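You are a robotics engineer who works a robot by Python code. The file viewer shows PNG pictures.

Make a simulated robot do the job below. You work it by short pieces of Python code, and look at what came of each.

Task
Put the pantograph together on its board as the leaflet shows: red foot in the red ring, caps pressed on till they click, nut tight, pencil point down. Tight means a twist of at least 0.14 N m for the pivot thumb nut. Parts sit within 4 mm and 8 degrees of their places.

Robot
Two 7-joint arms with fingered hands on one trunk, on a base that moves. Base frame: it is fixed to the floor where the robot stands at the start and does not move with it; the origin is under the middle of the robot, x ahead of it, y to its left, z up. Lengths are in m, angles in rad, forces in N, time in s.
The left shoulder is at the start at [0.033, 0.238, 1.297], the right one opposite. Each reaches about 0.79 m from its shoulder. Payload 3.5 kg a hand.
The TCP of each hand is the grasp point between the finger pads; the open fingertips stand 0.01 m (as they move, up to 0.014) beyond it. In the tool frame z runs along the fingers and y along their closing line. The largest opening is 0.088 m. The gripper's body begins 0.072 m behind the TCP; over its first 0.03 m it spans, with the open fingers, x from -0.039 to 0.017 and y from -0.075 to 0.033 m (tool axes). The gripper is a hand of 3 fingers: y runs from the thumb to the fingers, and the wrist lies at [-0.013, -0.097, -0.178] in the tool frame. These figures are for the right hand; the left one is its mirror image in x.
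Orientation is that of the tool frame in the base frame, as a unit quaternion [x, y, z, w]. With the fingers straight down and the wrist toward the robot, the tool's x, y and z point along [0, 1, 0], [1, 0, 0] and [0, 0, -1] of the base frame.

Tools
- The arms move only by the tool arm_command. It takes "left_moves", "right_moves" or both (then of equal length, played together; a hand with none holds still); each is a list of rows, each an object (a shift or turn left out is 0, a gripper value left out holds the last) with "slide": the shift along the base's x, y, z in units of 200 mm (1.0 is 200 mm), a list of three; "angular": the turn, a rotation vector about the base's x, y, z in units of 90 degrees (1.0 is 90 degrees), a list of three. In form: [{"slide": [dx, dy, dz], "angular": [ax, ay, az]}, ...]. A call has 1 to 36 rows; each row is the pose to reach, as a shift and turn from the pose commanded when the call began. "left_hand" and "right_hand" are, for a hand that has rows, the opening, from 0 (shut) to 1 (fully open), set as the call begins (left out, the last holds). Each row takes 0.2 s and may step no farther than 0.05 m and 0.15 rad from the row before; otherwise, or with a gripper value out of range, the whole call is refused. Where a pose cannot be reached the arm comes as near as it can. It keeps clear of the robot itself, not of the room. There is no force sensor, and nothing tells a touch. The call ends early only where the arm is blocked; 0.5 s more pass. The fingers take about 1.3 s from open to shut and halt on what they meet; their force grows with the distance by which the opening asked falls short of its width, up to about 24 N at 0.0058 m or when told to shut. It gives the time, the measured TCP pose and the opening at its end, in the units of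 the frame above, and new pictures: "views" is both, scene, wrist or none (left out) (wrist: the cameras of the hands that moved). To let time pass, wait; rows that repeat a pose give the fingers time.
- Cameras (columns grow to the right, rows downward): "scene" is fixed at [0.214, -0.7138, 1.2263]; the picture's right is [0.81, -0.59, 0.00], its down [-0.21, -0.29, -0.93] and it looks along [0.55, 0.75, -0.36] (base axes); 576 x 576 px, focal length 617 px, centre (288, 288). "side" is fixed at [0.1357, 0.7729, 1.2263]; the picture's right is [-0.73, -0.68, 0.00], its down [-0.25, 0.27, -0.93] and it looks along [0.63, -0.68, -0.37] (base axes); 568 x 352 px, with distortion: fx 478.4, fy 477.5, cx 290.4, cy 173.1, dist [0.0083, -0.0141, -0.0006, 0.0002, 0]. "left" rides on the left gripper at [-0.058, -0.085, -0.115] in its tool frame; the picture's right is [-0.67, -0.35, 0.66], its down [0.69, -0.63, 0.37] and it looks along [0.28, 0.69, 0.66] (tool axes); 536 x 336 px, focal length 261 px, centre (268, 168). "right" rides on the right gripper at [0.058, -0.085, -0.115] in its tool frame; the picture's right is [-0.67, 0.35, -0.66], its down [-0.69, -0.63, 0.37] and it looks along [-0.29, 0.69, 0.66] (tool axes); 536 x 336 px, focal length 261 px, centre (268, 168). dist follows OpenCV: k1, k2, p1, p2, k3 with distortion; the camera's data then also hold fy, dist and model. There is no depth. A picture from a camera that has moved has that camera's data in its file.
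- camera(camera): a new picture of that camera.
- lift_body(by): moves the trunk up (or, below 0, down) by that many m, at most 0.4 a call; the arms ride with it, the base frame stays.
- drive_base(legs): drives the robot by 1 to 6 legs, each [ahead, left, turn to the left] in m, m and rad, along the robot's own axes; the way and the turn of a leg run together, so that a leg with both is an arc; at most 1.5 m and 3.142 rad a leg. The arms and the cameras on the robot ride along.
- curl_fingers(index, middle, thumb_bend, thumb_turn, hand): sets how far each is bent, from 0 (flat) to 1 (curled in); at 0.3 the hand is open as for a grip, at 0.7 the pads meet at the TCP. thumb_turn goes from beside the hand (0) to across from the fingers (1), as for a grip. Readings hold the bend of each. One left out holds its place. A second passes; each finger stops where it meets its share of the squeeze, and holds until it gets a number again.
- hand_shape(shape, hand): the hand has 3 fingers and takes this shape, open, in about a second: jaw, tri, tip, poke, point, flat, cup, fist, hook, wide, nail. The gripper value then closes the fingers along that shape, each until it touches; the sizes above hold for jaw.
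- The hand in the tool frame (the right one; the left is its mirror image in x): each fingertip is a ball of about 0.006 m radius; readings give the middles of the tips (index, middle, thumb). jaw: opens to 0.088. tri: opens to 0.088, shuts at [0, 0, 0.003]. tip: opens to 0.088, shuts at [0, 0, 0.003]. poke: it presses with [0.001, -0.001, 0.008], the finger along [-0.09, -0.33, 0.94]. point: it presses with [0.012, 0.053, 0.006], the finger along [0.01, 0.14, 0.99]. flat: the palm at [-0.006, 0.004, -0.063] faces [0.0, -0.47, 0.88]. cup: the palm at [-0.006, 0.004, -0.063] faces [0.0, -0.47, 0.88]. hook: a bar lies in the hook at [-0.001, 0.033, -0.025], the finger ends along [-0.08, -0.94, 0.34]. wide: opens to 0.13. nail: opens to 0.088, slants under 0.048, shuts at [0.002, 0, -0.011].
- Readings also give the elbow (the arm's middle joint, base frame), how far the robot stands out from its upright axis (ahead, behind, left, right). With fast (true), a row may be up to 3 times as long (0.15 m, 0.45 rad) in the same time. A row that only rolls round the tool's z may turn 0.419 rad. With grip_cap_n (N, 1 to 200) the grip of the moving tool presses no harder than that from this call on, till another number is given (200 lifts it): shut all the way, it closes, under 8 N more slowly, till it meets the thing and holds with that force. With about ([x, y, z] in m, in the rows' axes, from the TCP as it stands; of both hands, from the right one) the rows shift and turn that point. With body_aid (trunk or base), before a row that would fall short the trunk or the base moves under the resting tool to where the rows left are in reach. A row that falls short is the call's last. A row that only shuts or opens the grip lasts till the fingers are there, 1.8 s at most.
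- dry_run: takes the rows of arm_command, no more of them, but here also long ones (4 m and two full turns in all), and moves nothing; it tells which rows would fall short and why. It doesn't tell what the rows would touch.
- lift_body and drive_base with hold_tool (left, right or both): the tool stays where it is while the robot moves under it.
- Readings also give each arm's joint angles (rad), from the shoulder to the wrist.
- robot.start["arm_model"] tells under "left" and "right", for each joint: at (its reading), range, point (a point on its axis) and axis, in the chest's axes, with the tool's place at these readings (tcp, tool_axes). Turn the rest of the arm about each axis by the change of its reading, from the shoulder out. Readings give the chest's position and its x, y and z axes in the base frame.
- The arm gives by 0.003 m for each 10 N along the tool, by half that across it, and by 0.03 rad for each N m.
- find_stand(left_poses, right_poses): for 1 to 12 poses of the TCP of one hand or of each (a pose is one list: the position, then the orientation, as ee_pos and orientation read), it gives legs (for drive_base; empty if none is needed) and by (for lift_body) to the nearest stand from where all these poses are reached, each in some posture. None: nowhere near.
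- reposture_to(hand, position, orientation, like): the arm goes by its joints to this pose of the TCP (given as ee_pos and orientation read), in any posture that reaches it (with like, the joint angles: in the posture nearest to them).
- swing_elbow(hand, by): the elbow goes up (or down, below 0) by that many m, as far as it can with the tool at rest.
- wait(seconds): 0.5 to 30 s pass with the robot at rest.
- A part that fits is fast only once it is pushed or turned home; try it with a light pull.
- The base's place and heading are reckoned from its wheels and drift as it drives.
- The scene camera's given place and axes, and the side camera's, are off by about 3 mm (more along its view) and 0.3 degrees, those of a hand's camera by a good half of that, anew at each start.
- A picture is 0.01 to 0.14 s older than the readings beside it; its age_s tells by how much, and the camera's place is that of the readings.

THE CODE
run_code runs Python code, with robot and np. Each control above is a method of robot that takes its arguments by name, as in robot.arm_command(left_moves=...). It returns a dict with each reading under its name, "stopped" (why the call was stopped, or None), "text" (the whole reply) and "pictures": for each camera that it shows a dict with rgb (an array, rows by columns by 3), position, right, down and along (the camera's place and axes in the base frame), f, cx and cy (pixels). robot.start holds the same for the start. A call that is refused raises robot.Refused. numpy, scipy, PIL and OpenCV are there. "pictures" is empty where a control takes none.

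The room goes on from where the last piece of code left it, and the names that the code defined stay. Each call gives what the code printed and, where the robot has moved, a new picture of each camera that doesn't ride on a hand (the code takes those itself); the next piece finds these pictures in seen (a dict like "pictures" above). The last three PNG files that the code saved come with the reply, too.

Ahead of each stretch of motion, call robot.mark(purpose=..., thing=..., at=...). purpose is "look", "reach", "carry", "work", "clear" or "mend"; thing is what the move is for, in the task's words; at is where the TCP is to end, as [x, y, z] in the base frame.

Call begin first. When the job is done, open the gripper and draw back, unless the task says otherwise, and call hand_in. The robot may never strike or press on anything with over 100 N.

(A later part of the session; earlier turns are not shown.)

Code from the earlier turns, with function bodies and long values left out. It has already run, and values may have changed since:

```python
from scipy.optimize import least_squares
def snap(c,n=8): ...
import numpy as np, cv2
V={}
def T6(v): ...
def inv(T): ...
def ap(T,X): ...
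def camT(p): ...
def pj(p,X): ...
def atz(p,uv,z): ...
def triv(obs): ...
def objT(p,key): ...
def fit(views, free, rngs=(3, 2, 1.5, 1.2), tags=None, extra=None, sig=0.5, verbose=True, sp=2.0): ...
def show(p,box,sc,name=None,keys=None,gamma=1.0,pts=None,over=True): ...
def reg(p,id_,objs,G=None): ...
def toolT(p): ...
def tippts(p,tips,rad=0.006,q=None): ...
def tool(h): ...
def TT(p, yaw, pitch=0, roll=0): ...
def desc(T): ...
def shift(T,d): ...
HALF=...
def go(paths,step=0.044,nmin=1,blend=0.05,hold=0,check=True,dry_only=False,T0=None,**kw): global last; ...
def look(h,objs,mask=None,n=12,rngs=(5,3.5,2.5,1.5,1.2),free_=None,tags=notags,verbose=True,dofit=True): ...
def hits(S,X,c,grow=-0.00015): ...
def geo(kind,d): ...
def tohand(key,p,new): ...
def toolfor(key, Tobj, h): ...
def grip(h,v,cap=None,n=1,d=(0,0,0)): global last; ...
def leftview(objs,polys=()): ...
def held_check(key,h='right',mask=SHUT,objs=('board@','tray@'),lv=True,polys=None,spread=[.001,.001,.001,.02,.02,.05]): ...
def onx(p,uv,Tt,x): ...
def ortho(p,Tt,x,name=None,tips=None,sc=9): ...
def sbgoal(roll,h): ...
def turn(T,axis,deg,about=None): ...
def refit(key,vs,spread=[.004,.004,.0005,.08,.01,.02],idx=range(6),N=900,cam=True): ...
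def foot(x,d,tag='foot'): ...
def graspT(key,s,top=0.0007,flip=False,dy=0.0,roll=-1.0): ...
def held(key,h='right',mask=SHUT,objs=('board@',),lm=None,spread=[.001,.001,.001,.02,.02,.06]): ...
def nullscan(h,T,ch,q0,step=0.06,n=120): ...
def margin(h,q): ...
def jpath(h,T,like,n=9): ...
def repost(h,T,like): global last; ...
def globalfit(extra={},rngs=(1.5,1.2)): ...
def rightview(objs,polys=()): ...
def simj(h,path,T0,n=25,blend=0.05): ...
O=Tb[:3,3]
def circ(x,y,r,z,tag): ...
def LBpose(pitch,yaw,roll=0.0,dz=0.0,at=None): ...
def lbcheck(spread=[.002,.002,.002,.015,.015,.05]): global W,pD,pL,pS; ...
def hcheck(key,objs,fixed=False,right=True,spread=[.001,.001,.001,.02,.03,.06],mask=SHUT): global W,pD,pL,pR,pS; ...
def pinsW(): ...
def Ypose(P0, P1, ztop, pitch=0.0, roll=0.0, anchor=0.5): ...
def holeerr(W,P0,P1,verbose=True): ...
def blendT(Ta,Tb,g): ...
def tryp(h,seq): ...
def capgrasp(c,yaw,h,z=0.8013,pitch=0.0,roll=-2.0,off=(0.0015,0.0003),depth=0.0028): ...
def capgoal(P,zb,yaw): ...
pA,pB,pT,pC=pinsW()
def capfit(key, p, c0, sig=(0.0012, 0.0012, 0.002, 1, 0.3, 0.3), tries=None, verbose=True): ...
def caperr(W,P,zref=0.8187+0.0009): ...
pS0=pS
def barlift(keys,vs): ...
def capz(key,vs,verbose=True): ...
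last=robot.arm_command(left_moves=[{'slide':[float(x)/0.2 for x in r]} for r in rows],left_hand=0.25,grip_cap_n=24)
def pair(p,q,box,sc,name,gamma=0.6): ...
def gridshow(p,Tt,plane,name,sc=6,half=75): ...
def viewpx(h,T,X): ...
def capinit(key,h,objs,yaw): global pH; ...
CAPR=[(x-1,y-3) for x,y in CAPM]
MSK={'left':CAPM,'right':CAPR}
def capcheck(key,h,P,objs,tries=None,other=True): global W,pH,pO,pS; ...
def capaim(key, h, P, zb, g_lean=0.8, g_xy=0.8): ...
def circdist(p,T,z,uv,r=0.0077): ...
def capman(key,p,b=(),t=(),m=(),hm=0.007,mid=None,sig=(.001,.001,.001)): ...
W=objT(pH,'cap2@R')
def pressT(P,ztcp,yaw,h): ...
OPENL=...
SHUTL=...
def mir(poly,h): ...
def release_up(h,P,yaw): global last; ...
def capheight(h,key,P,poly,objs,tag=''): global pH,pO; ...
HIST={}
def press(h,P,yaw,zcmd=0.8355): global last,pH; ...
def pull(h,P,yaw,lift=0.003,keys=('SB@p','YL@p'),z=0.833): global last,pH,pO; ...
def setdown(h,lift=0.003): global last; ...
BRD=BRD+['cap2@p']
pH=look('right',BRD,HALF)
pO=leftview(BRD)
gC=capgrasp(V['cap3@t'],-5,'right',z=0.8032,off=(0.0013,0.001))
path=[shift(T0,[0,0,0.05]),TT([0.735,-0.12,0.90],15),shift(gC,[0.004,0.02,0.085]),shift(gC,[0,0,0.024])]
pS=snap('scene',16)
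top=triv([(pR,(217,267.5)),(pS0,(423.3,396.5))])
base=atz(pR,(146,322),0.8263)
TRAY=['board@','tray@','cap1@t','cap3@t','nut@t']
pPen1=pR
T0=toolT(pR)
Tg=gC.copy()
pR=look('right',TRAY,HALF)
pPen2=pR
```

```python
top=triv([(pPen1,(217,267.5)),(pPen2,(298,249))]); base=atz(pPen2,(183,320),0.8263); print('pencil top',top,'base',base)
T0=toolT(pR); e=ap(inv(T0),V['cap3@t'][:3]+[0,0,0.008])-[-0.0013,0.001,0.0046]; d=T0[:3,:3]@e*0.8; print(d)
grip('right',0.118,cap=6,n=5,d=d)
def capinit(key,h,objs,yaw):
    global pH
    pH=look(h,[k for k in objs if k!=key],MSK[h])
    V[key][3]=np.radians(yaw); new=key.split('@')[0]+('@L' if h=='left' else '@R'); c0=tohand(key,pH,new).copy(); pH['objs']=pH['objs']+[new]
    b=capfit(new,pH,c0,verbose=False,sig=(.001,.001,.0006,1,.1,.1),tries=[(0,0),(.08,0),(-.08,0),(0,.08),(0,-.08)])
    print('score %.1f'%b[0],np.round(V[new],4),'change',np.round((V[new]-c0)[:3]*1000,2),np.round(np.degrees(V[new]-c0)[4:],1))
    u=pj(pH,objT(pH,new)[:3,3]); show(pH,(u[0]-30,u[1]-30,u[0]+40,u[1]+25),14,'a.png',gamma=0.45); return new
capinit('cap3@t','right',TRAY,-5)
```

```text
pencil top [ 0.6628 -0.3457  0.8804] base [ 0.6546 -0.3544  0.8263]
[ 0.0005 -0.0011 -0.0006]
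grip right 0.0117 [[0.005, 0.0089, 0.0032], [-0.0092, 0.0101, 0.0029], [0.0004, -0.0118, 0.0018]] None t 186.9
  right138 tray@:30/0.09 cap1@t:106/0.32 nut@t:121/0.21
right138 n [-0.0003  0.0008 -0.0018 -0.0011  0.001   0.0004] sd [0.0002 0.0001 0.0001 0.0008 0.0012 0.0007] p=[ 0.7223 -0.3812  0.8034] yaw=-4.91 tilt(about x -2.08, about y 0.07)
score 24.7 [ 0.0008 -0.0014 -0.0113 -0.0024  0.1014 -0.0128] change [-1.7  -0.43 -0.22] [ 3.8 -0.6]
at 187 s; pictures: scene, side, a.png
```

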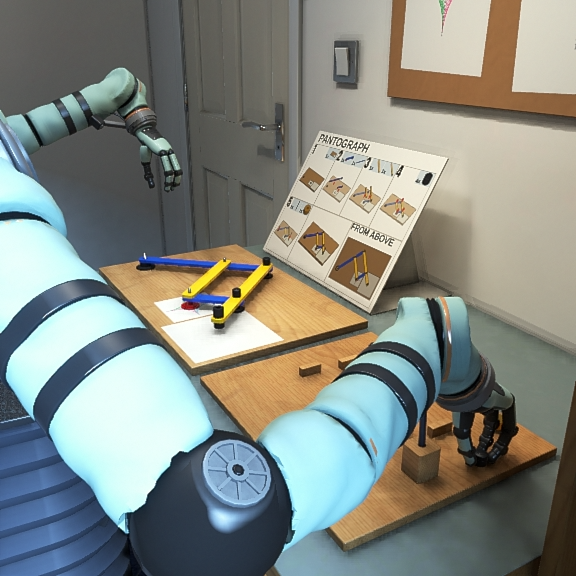

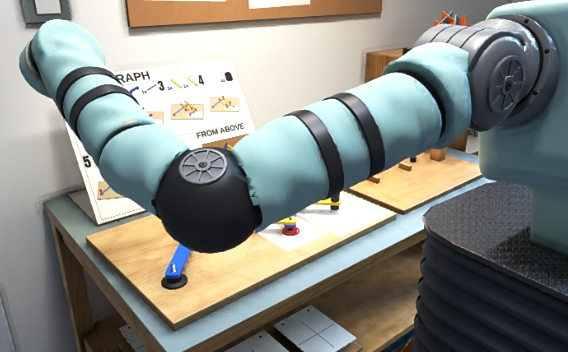

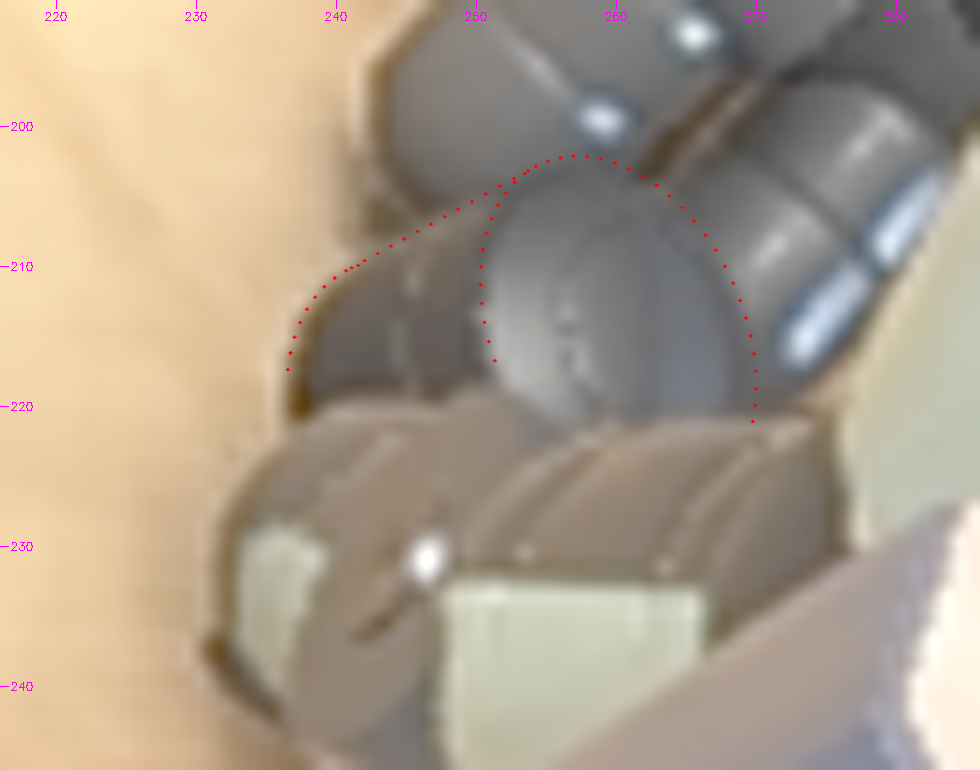

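```python
PEN=(top,base)
V['cap3@R'][4:]=[0.04,0.0]; V['cap3@R'][:3]=[0.0013,-0.0015,-0.0112]
pT=T6(V['SB@p'])[:3,3].copy()
Th=toolfor('cap3@R',capgoal(pT,0.8268+0.0009+0.008,42),'right'); print(desc(Th))
T0=toolT(pH)
robot.mark(purpose='carry',thing='cap',at=[float(v) for v in Th[:3,3]-[0,0,0.013]])
path=[shift(T0,[0.004,0.0,0.075]),TT([0.725,-0.12,0.90],18),shift(Th,[0.008,-0.03,0.035]),Th]
go({'right':path},T0={'right':T0},step=0.042)
print(last['right_joint angles'],[l for l in last['text'].split('\n') if 'reach' in l])
def capview(key,P,auto=True):
    global pH,pO,W
    pH=look('right',BRD+[key],CAPR,tags=lambda k,t:k!=key and t!='stud')
    if auto:
        c0=V[key].copy(); b=capfit(key,pH,c0,verbose=False,sig=(.001,.001,.001,1,.15,.15))
        print('score %.1f'%b[0],'in-hand change',np.round((ap(T6(V[key]),[0,0,0.008])-ap(T6(c0),[0,0,0.008]))*1000,2),np.round(np.degrees(V[key][4:]-c0[4:]),1))
    W=objT(pH,key); caperr(W,P)
    u=pj(pH,W[:3,3]); x0,y0=int(u[0]-30),int(u[1]-30); print('crop origin',x0,y0); show(pH,(x0,y0,x0+70,y0+55),14,'a.png',gamma=0.45)
    pO=leftview(BRD+[key]); pO['with']={'right':pH}; fit([pO],{'n_'+pO['id']:None},tags=lambda k,t:k!=key and t!='stud',verbose=False)
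    u=pj(pO,W[:3,3]); show(pO,(u[0]-25,u[1]-25,u[0]+25,u[1]+25),16,'b.png',gamma=0.6)
capview('cap3@R',pT)
```

```text
p=[0.6643 0.1983 0.8487] yaw=42.10 tilt(about x -2.41, about y -0.02)
right p=[0.6645 0.199  0.8484] yaw=41.77 tilt(about x -2.00, about y -0.12) | err mm [ 0.25  0.7  -0.36] mrad [-5.9  4.2 -5.8] | ee-cam [-0.9 -0.4 -1.2] w 0.0113 elbow [0.5432, -0.1626, 0.9816] tips [[0.005, 0.0089, 0.0032], [-0.0092, 0.0101, 0.0029], [0.0004, -0.0118, 0.0018]]
t 191.2 chest [0.272, 0.0346, 1.1358] base [0.2533, 0.0376, -0.162]
[1.21, -0.024, -1.155, 1.534, 0.941, -1.51, 1.213] []
  right139 board@:274/0.20 SB@p:148/0.36 LB@p:77/0.23 YS@p:79/0.34 YL@p:23/0.23 cap2@p:62/0.54
right139 n [-0.0001  0.0014 -0.0003  0.0025 -0.0003  0.0004] sd [0.0001 0.0001 0.0001 0.0004 0.0006 0.0005] p=[0.6642 0.1978 0.8479] yaw=41.69 tilt(about x -2.05, about y 0.00)
score 27.8 in-hand change [ 0.04 -0.39 -0.14] [ 6.5 -2.6]
cap bottom - pin mm [-0.31 -1.69] above seat 15.18 top 15.07 axis lean deg [3.4 6.5]
crop origin 217 192
at 191 s; pictures: scene, side, a.png, b.png
```

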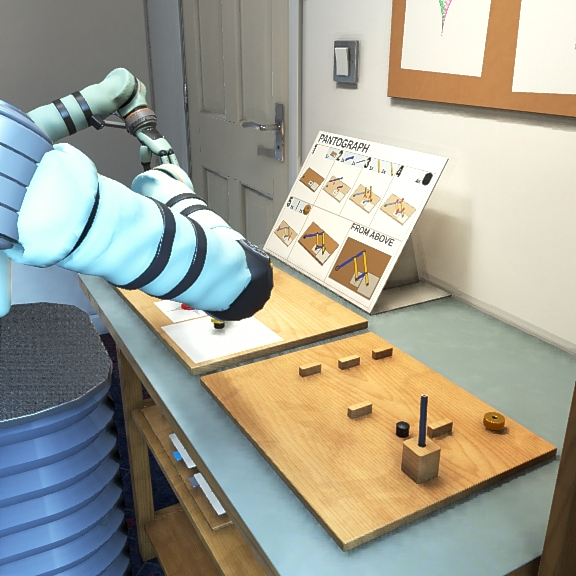

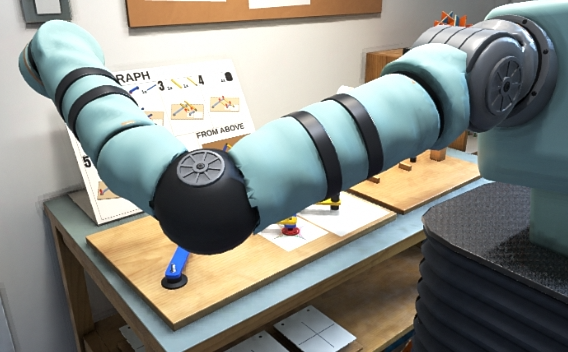

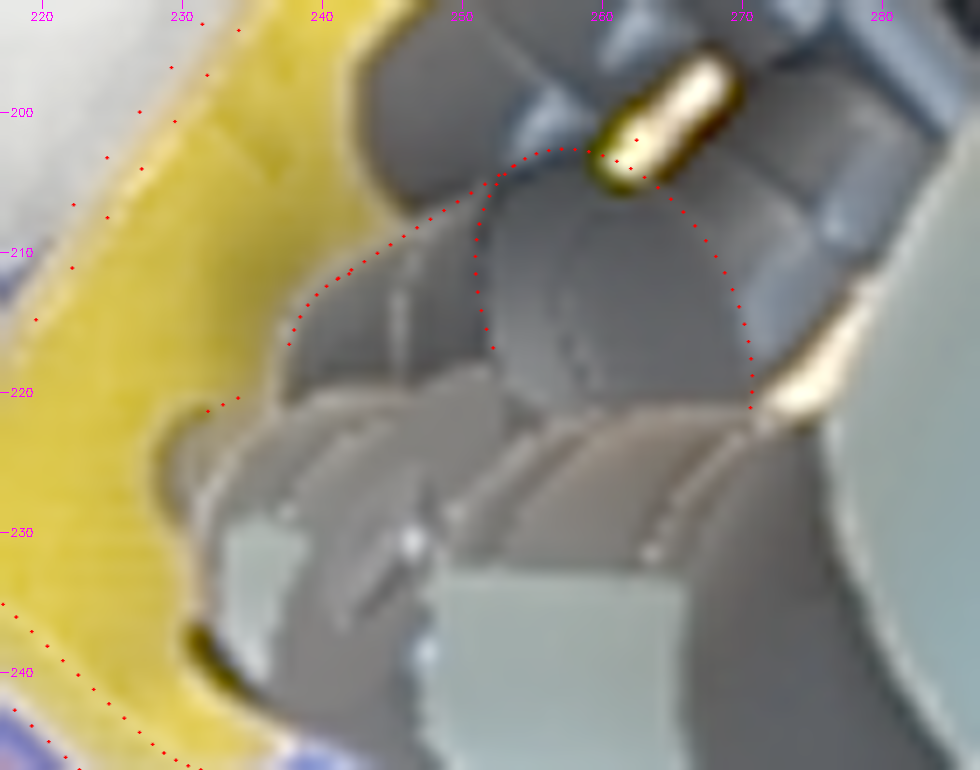

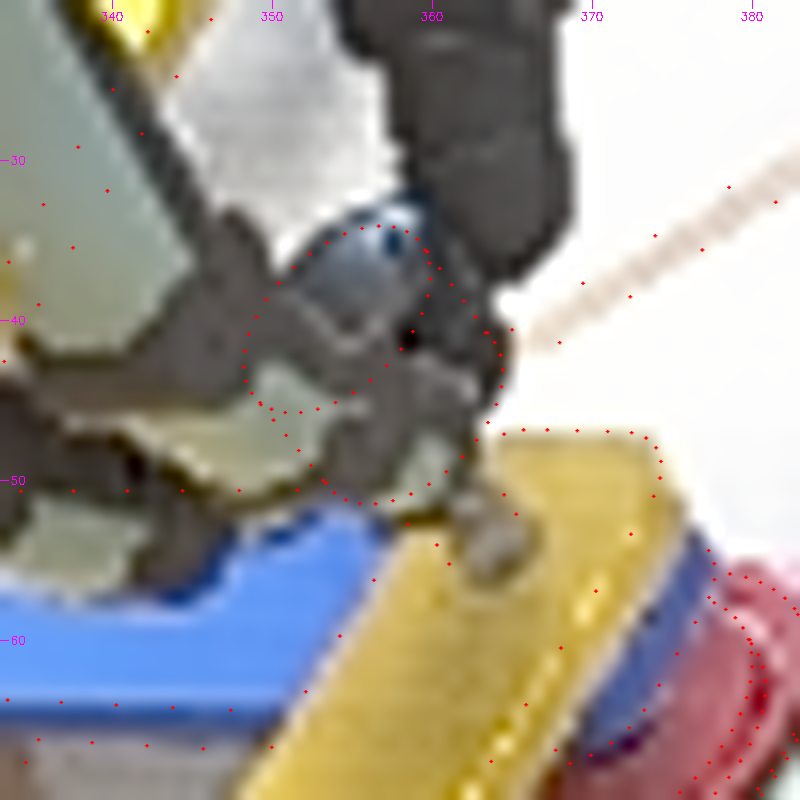

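```python
def capman(key,obs,hm=0.008,mid=(0.0015,-0.0015,-0.003),sig=(.001,.001,.001)):
    v0=V[key].copy(); mid=np.array(mid)
    def rs_(x):
        V[key]=np.r_[x[:3],v0[3],x[3:]]; o=[]
        for p,b,m,t in obs:
            T=objT(p,key); r=0.0075
            o+=[circdist(p,T,0,b,r)/0.35,circdist(p,T,hm,m,r+.0001)/0.4,circdist(p,T,0.0129,t,r)/0.5]
        return np.r_[np.concatenate(o),(ap(T6(V[key]),[0,0,0.008])-mid)/np.array(sig),x[3:]/0.2]
    r=least_squares(rs_,np.r_[v0[:3],0.02,0.02],x_scale=[.001,.001,.001,.05,.05],diff_step=1e-2); res_=rs_(r.x)
    print('res',np.round(res_,1),'mid',np.round(ap(T6(V[key]),[0,0,0.008])*1000,2),np.round(np.degrees(V[key][4:]),1)); return objT(obs[0][0],key)
W=capman('cap3@R',[(pH,[(236.6,220),(237,215),(239.5,211.3),(242,209.3)],[(245.5,218),(245.5,214),(246.7,209.8)],[(252.2,217),(251.8,212),(253.5,208),(261.5,205.2)]),(pO,[(364.8,42.5),(364,45.5)],[],[(351,36.5),(354,34),(358,32.3)])])
caperr(W,pT)
u=pj(pH,W[:3,3]); show(pH,(217,192,287,247),14,'a.png',gamma=0.45)
u=pj(pO,W[:3,3]); show(pO,(u[0]-25,u[1]-25,u[0]+25,u[1]+25),16,'b.png',gamma=0.6)
```

```text
res [-0.5  0.4 -0.5  0.5  0.3  0.6  0.9 -0.8  0.  -0.7 -0.8 -1.   0.8  0.6  0.4  0.7 -1.3  0.3  0.7  0.2  0.5] mid [ 0.19 -1.22 -2.34] [2.1 5.7]
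cap bottom - pin mm [-1.95 -0.73] above seat 16.11 top 16.05 axis lean deg [ 3.9 -4.1]
at 191 s; pictures: a.png, b.png
```

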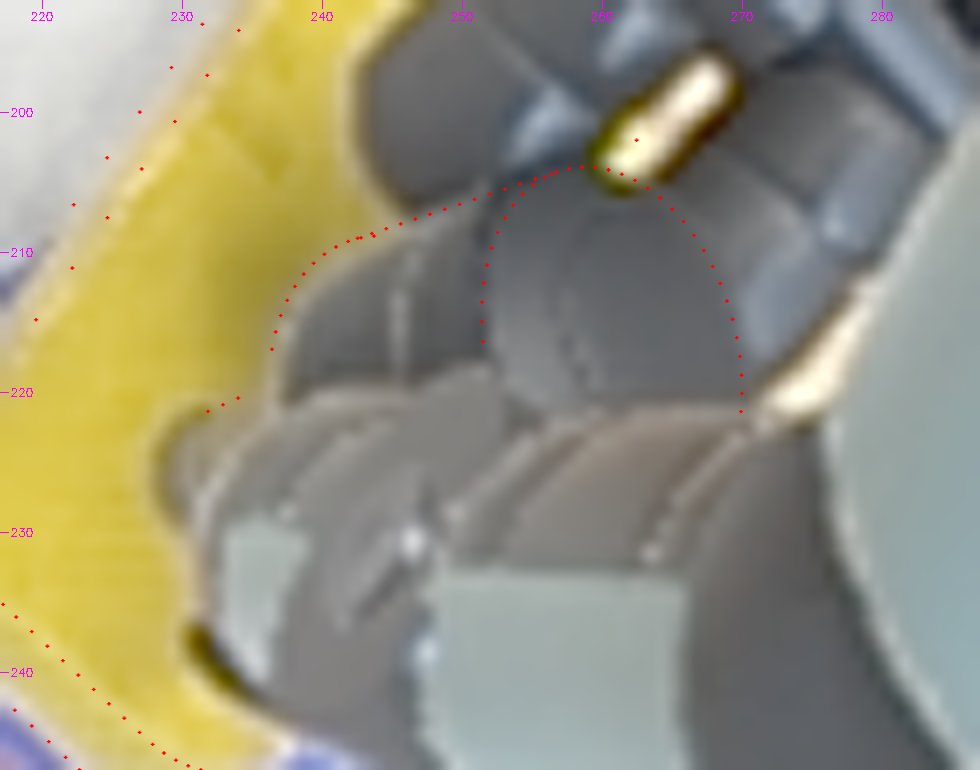

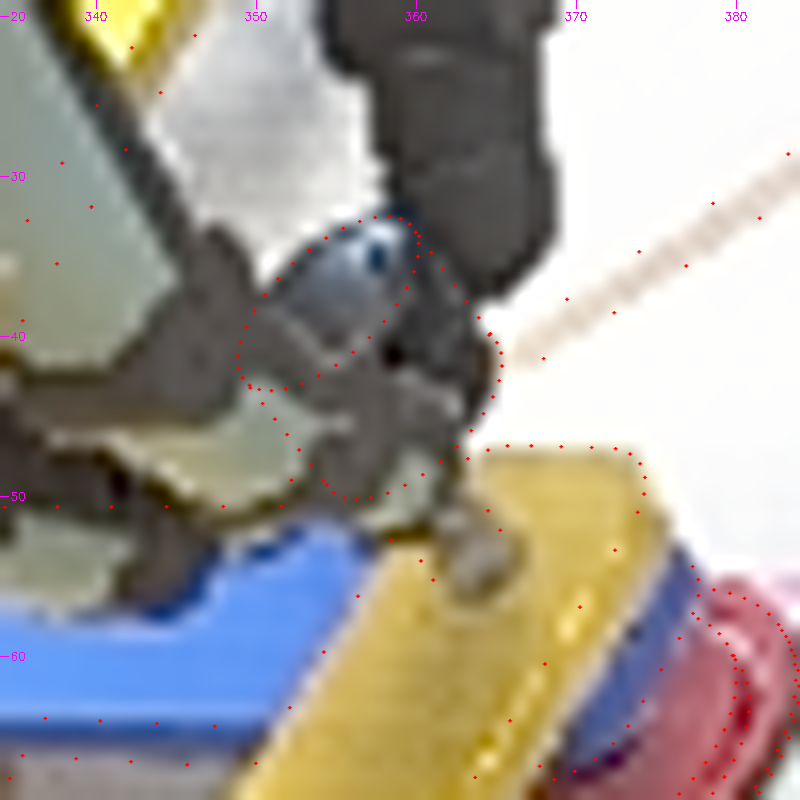

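```python
T0=toolT(pH)
T1=capaim('cap3@R','right',pT,0.8268+0.0009+0.0018,g_lean=0.6,g_xy=0.75)
go({'right':[T1]},T0={'right':T0},nmin=4)
capview('cap3@R',pT,auto=False)
```

```text
right p=[0.6647 0.2009 0.8425] yaw=41.89 tilt(about x -2.14, about y -3.43) | err mm [-0.47  1.99  0.94] mrad [-0.4 -0.2  1.2] | ee-cam [ 0.1 -0.8 -2.6] w 0.009 elbow [0.5502, -0.155, 0.9975] tips [[0.0055, 0.0102, 0.0035], [-0.0087, 0.011, 0.0038], [0.0002, -0.0136, 0.0032]]
t 192.3 chest [0.2716, 0.034, 1.1366] base [0.2533, 0.0376, -0.162]
  right141 board@:250/0.20 SB@p:153/0.35 LB@p:73/0.15 YS@p:100/0.37 YL@p:22/0.28 cap2@p:65/0.58
right141 n [ 0.0005  0.0025  0.0007  0.0017 -0.0016 -0.0009] sd [0.0001 0.0001 0.0001 0.0004 0.0006 0.0005] p=[0.6653 0.1985 0.8414] yaw=41.82 tilt(about x -2.08, about y -3.32)
cap bottom - pin mm [-0.32 -0.57] above seat 9.69 top 9.68 axis lean deg [ 1.7 -1.7]
crop origin 215 191
at 192 s; pictures: scene, side, a.png, b.png
```

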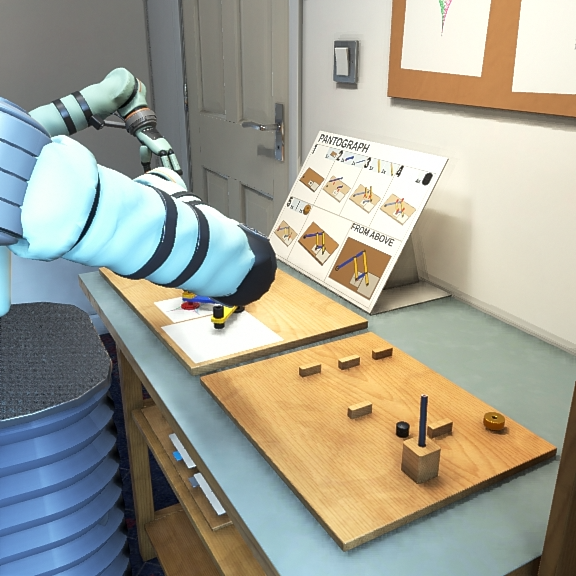

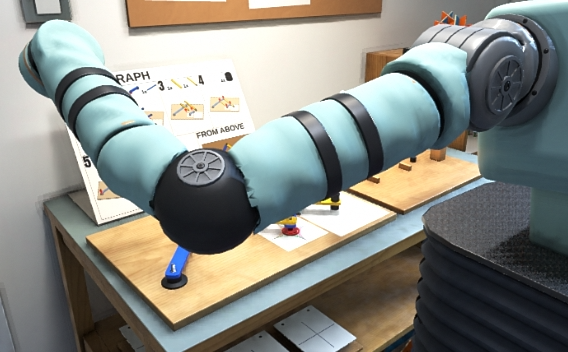

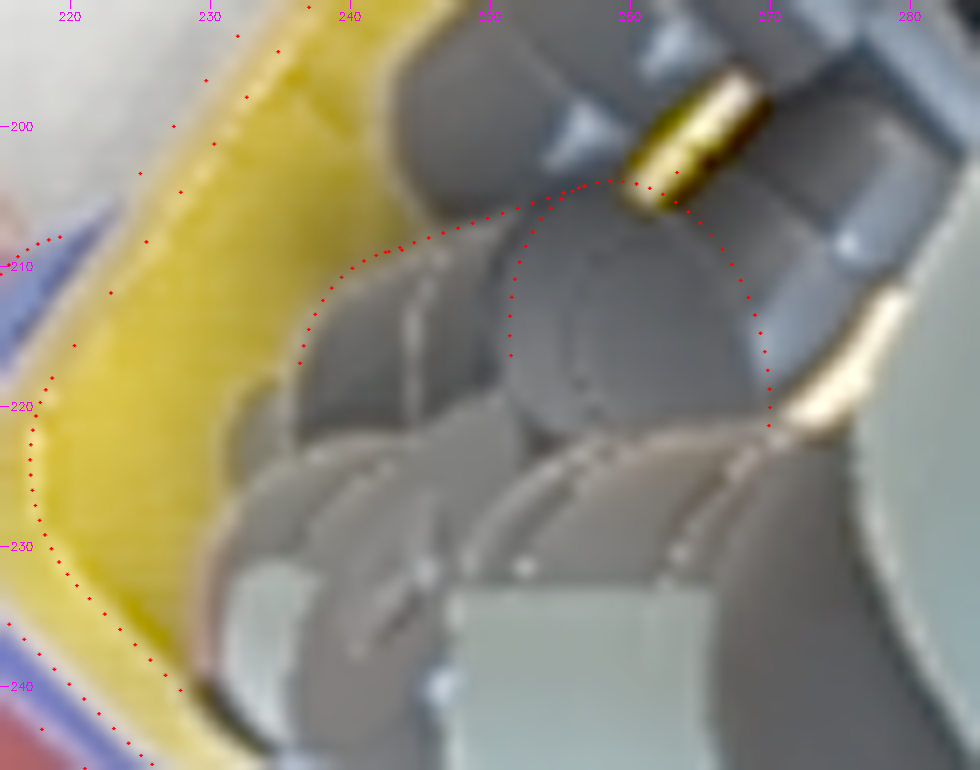

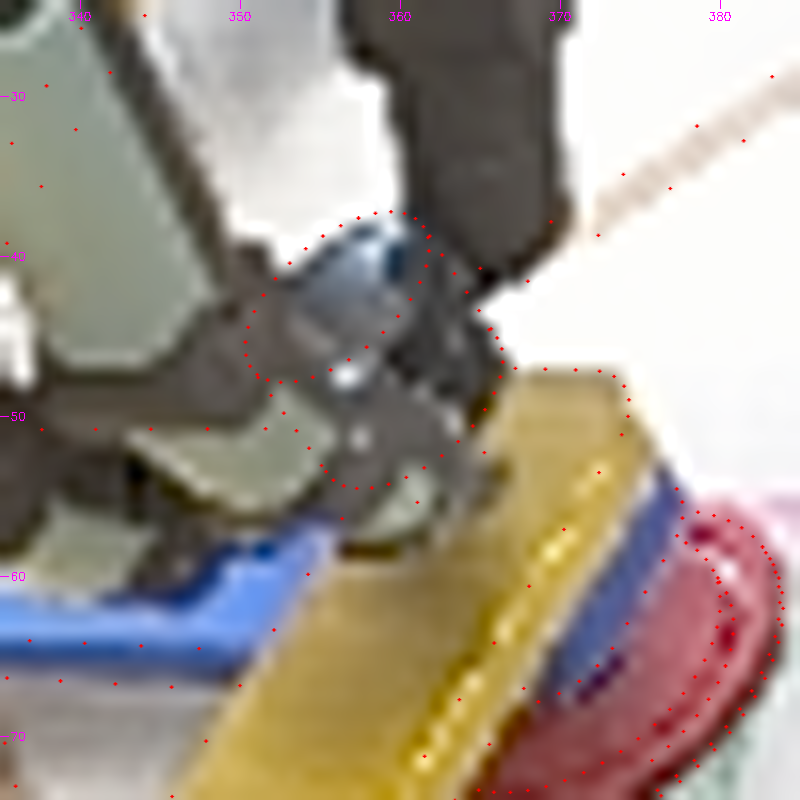

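```python
T0=toolT(pH)
Tc=shift(T0,[0.0005,0.0006,0])
go({'right':[shift(Tc,[0,0,-0.001]),shift(Tc,[0,0,-0.0062])]},T0={'right':T0},nmin=5,blend=0.0005)
capview('cap3@R',pT,auto=False)
```

```text
right p=[0.6659 0.2013 0.8353] yaw=41.93 tilt(about x -2.00, about y -3.42) | err mm [0.01 2.21 0.11] mrad [-2.1 -0.1  1.9] | ee-cam [-2.  -1.8 -0.5] w 0.0096 elbow [0.5499, -0.1571, 0.9943] tips [[0.0047, 0.0098, 0.0042], [-0.0098, 0.01, 0.0032], [0.0002, -0.0136, 0.0032]]
t 193.7 chest [0.2715, 0.0339, 1.1366] base [0.2533, 0.0376, -0.162]
  right143 board@:242/0.20 SB@p:154/0.33 LB@p:72/0.16 YS@p:92/0.32 YL@p:27/0.21 cap2@p:61/0.35
right143 n [ 0.0005  0.0018 -0.0005  0.0025 -0.0008  0.0007] sd [0.0001 0.0001 0.0001 0.0004 0.0006 0.0005] p=[0.6657 0.1995 0.8353] yaw=41.88 tilt(about x -2.04, about y -3.27)
cap bottom - pin mm [0.05 0.41] above seat 3.58 top 3.57 axis lean deg [ 1.7 -1.7]
crop origin 215 191
at 194 s; pictures: scene, side, a.png, b.png
```

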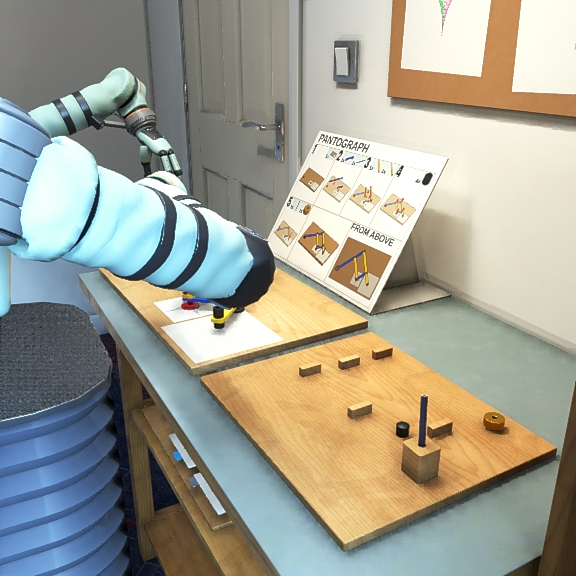

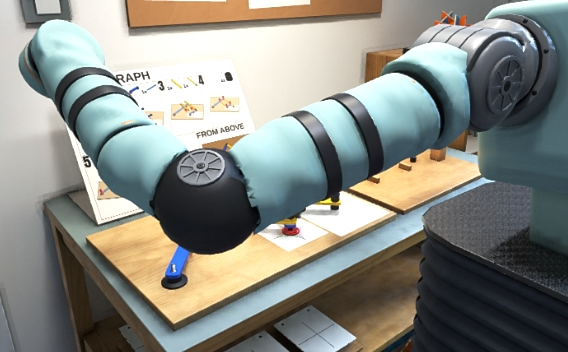

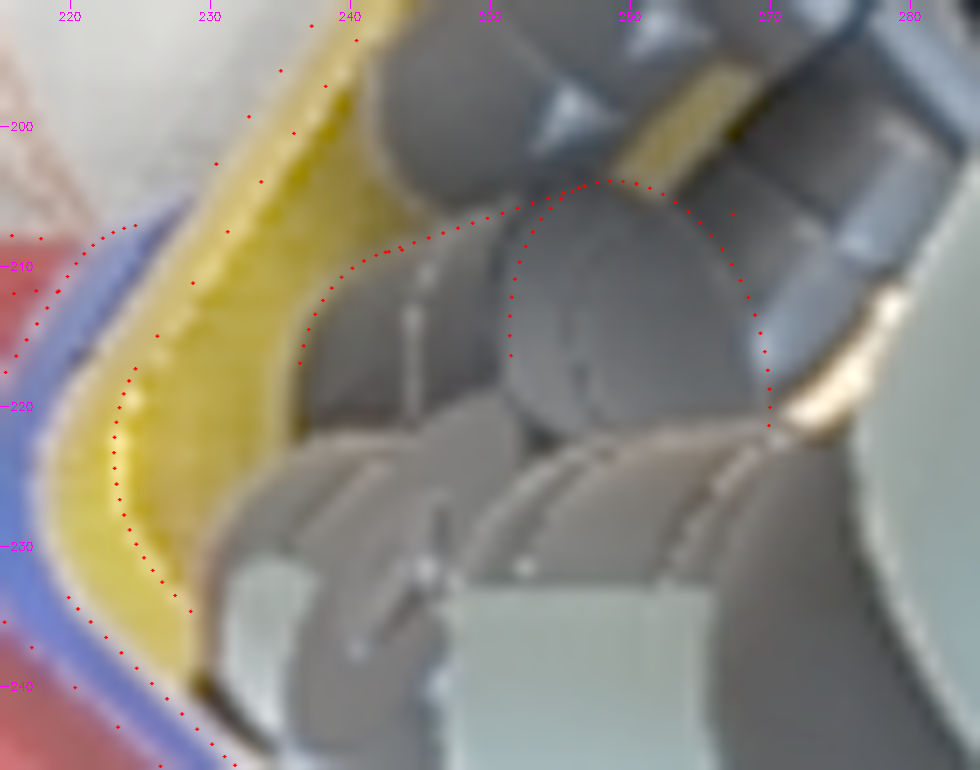

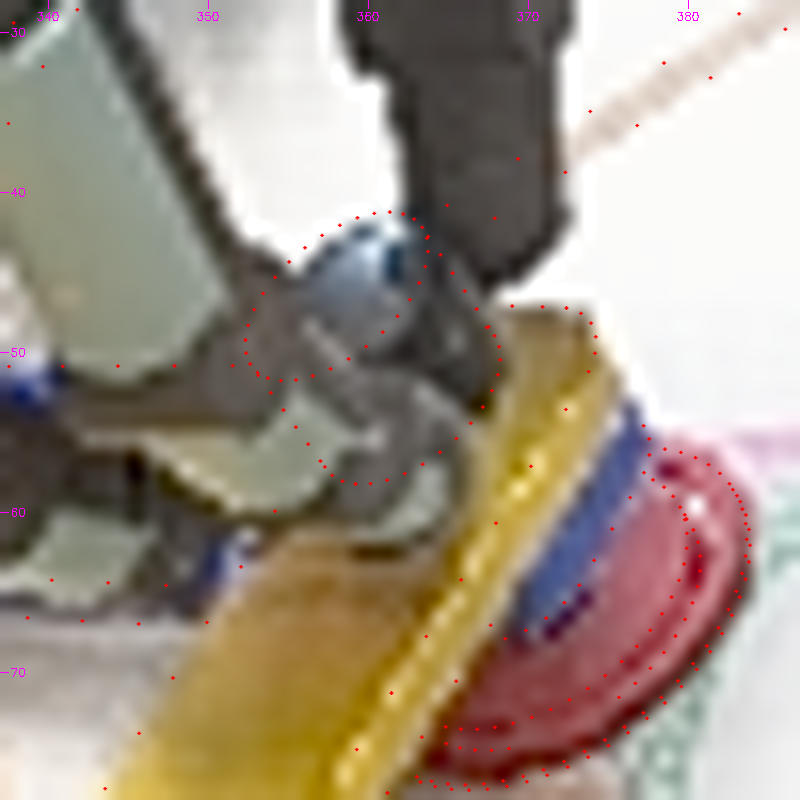

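```python
release_up('right',pT,42)
capheight('right','cap3@p',pT,OPENL,BRD,'pre')
```

```text
0.0223 None
  right145 board@:292/0.18 SB@p:143/0.29 LB@p:76/0.23 YS@p:84/0.36 YL@p:18/0.34 cap2@p:67/0.46
right145 n [-0.      0.0006  0.0003  0.0025  0.001   0.0001] sd [0.0001 0.0001 0.0001 0.0004 0.0005 0.0005] p=[0.6671 0.197  0.8487] yaw=42.18 tilt(about x -2.15, about y -0.00)
cap3@p score 68.1 above seat mm 0.88 xy [ 0.13 -0.07] tilt [ 2.1 -0.4] sd z 0.42
at 195 s; pictures: scene, side, a.png, b.png
```

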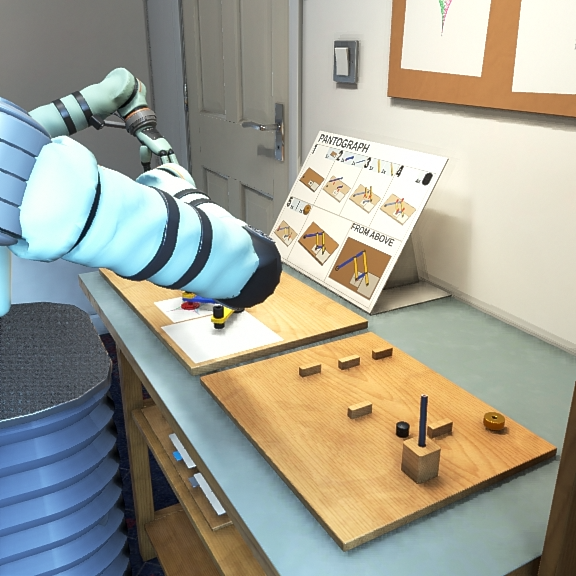

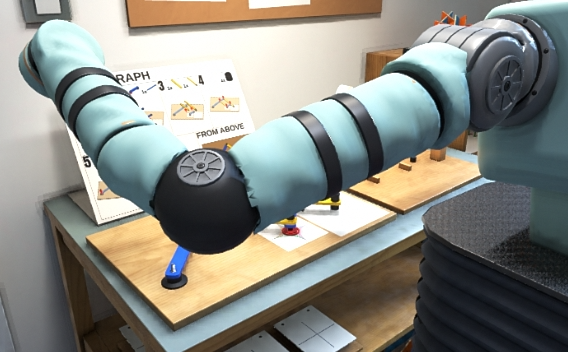

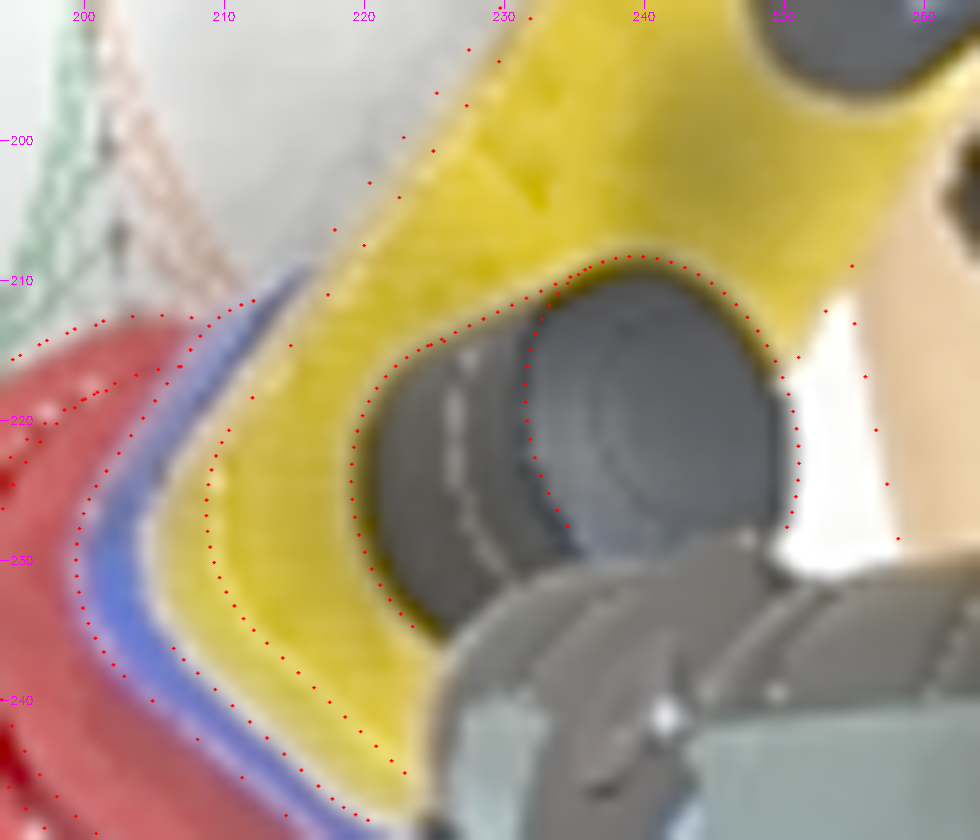

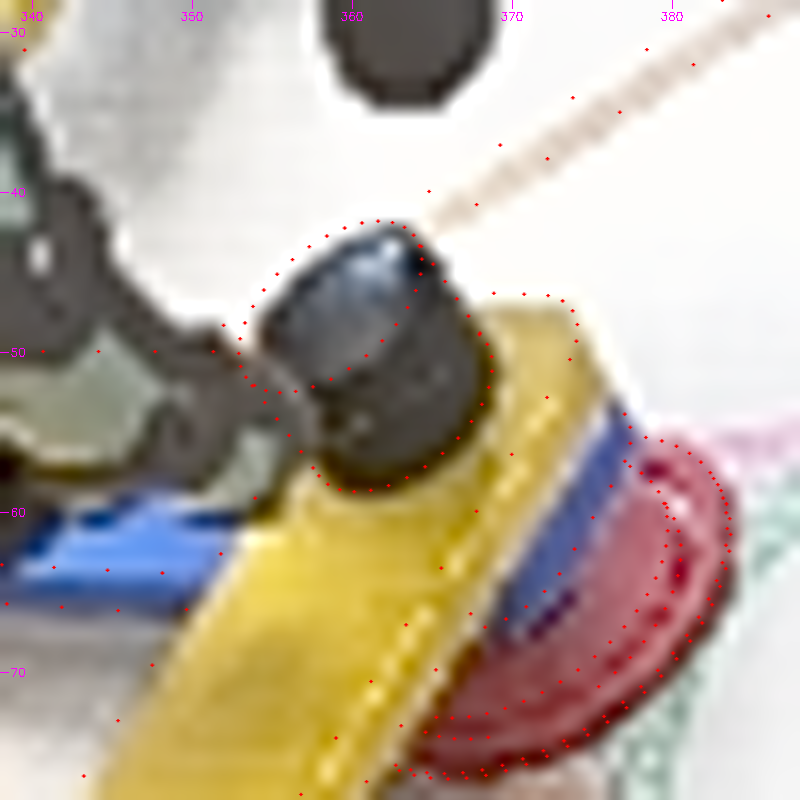

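```python
press('right',pT,42)
capheight('right','cap3@p',pT,SHUTL,BRD,'post')
```

```text
None [[0.0047, 0.0043, 0.0041], [-0.0083, 0.0026, 0.0029], [-0.0009, -0.001, 0.0019]] 197.7 []
  right147 board@:278/0.22 SB@p:157/0.23 LB@p:76/0.21 YS@p:95/0.39 YL@p:30/0.25 cap2@p:84/0.48
right147 n [ 0.0003  0.0001 -0.0015  0.0033  0.0008 -0.0013] sd [0.0001 0.0001 0.0001 0.0004 0.0006 0.0005] p=[0.6646 0.1986 0.846 ] yaw=42.24 tilt(about x -2.32, about y 0.10)
held up by mm 10.5
right p=[0.665  0.198  0.8488] yaw=42.22 tilt(about x -2.03, about y -0.10) | err mm [ 0.47 -0.6  -9.75] mrad [-6.   1.4 -0.5] | ee-cam [-0.3  0.5 -0.9] w 0.0001 elbow [0.5496, -0.165, 0.9957] tips [[0.0051, 0.0011, 0.0031], [-0.0083, 0.0026, 0.0029], [-0.0024, -0.0032, 0.0029]]
t 198.8 chest [0.2704, 0.0338, 1.137] base [0.2534, 0.0376, -0.162]
  right148 board@:279/0.22 SB@p:158/0.19 LB@p:78/0.20 YS@p:87/0.40 YL@p:30/0.43 cap2@p:81/0.32
right148 n [-0.0002 -0.0002  0.0005  0.0024  0.0009  0.0007] sd [0.0001 0.0001 0.0001 0.0004 0.0006 0.0005] p=[0.6653 0.1985 0.8483] yaw=42.13 tilt(about x -2.13, about y -0.01)
cap3@p score 47.6 above seat mm -0.19 xy [-0.21 -0.02] tilt [ 2.3 -0.2] sd z 0.57
at 208 s; pictures: scene, side, c.png, a.png, b.png
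```

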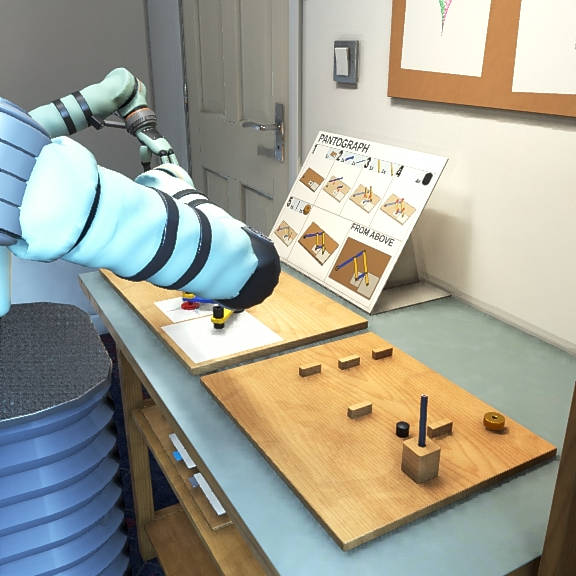

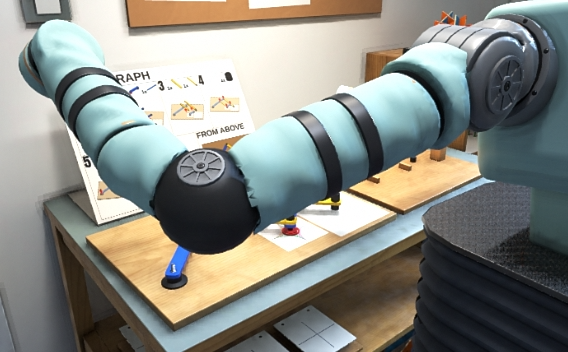

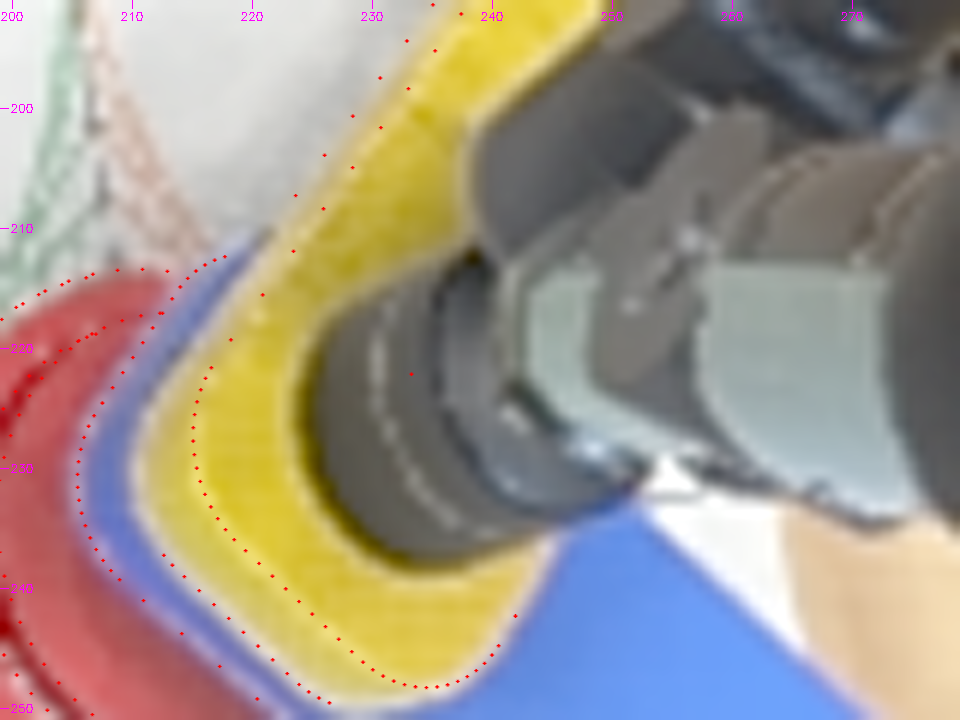

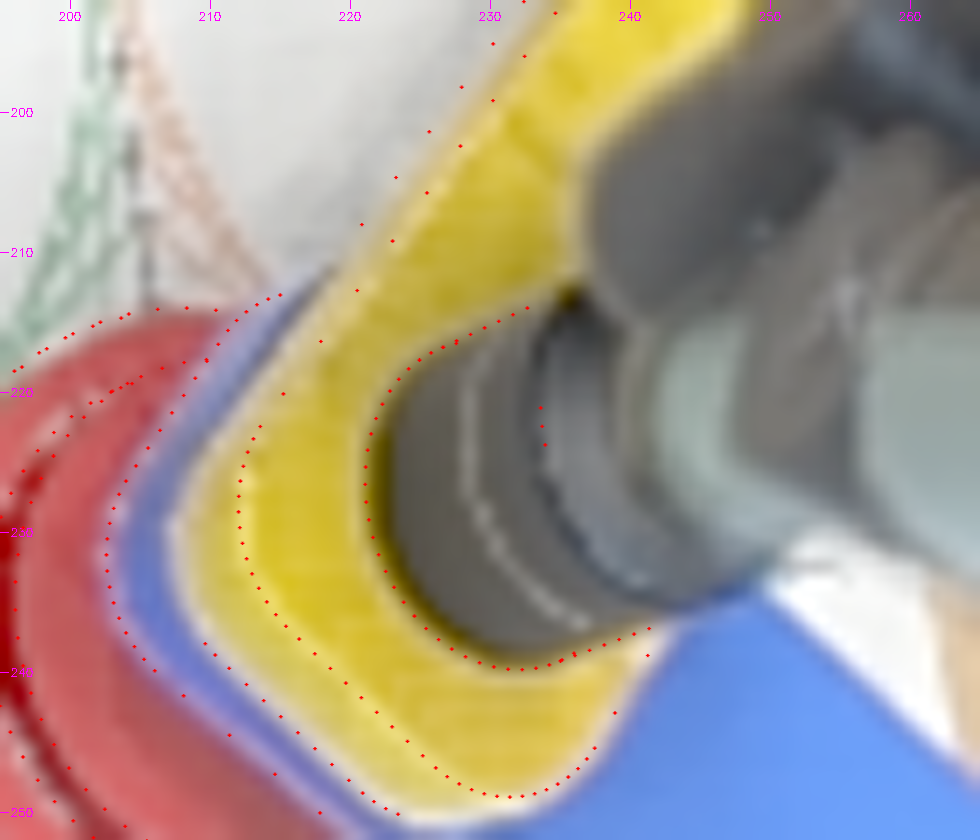

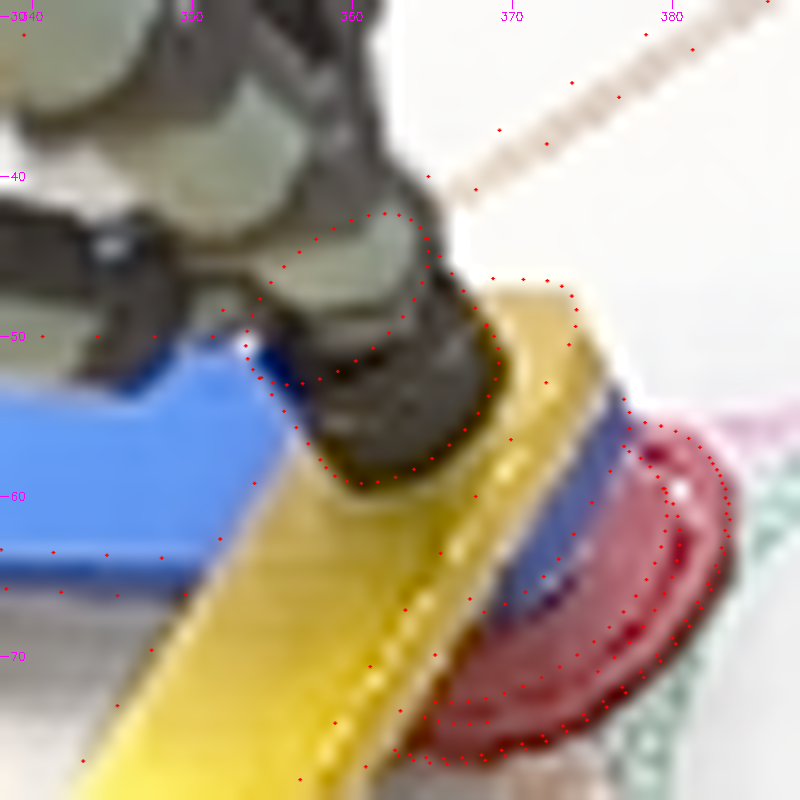

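```python
V['cap3@p']=np.array([pT[0],pT[1],0.8196,0,0,0]); BRD=BRD+['cap3@p']
S0=T6(np.array([0.2533,0.0376,0,-0.162,0,0]))
def vt(T,y,dh=0.0):
    S1=T6(np.array([0.2533+0.09*(y-0.0376),y,0,-0.162+dh,0,0])); return S0@inv(S1)@T
def short(t): 
    return 'ok' if t.startswith('every') else t[t.index('row'):][:95] if 'row' in t else t[:80]
nutp=V['nut@t'][:3]
for y in (0.16,0.21,0.26,0.31):
    print('--- stand y',y)
    print(' A',short(tryp('right',[vt(TT([pA[0],pA[1],z],42),y) for z in (0.88,0.83)])))
    for yw in (-20,-45): print(' nut',yw,short(tryp('right',[TT([0.7,-0.1,0.92],10)]+[vt(TT([nutp[0],nutp[1],z],yw),y) for z in (0.87,0.80)])))
    print(' pen',short(tryp('right',[TT([0.7,-0.1,0.96],10)]+[vt(TT([0.66,-0.347,z],-15),y) for z in (0.94,0.868)])))
    ys=[50,70,90,110,130,150]; print(' O ccw',short(tryp('right',[vt(TT([O[0],O[1]-0.1,0.88],50),y)]+[vt(TT([O[0],O[1],0.83],v),y) for v in ys])))
    ys=[50,30,10,-10,-30,-50]; print(' O cw',short(tryp('right',[vt(TT([O[0],O[1]-0.1,0.88],50),y)]+[vt(TT([O[0],O[1],0.83],v),y) for v in ys])))
```

```text
--- stand y 0.16
 A ok
 nut -20 ok
 nut -45 ok
 pen ok
 O ccw row 2, 3, 4, 5, 6, 7 (row 2: the arm would meet the robot's body; short by 0.031 m and 0.0 rad;
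 O cw row 2, 3, 4, 5, 6, 7 (row 2: the arm would meet the robot's body; short by 0.031 m and 0.0 rad;
--- stand y 0.21
 A ok
 nut -20 ok
 nut -45 ok
 pen ok
 O ccw row 5, 6, 7 (row 5: the arm would meet the robot's body; short by 0.0 m and 0.209 rad; no clear
 O cw row 4, 5, 6, 7 (row 4: the arm would meet the robot's body; short by 0.001 m and 0.332 rad; no 
--- stand y 0.26
 A ok
 nut -20 ok
 nut -45 ok
 pen ok
 O ccw row 6, 7 (row 6: the arm would meet the robot's body; short by 0.001 m and 0.087 rad; no clear 
 O cw row 5, 6, 7 (row 5: the arm would meet the robot's body; short by 0.001 m and 0.105 rad; no cle
--- stand y 0.31
 A ok
 nut -20 ok
 nut -45 ok
 pen ok
 O ccw ok
 O cw row 7 (row 7: the arm would meet the robot's body; short by 0.001 m and 0.262 rad; no clear pos
at 222 s; pictures: scene, side
```

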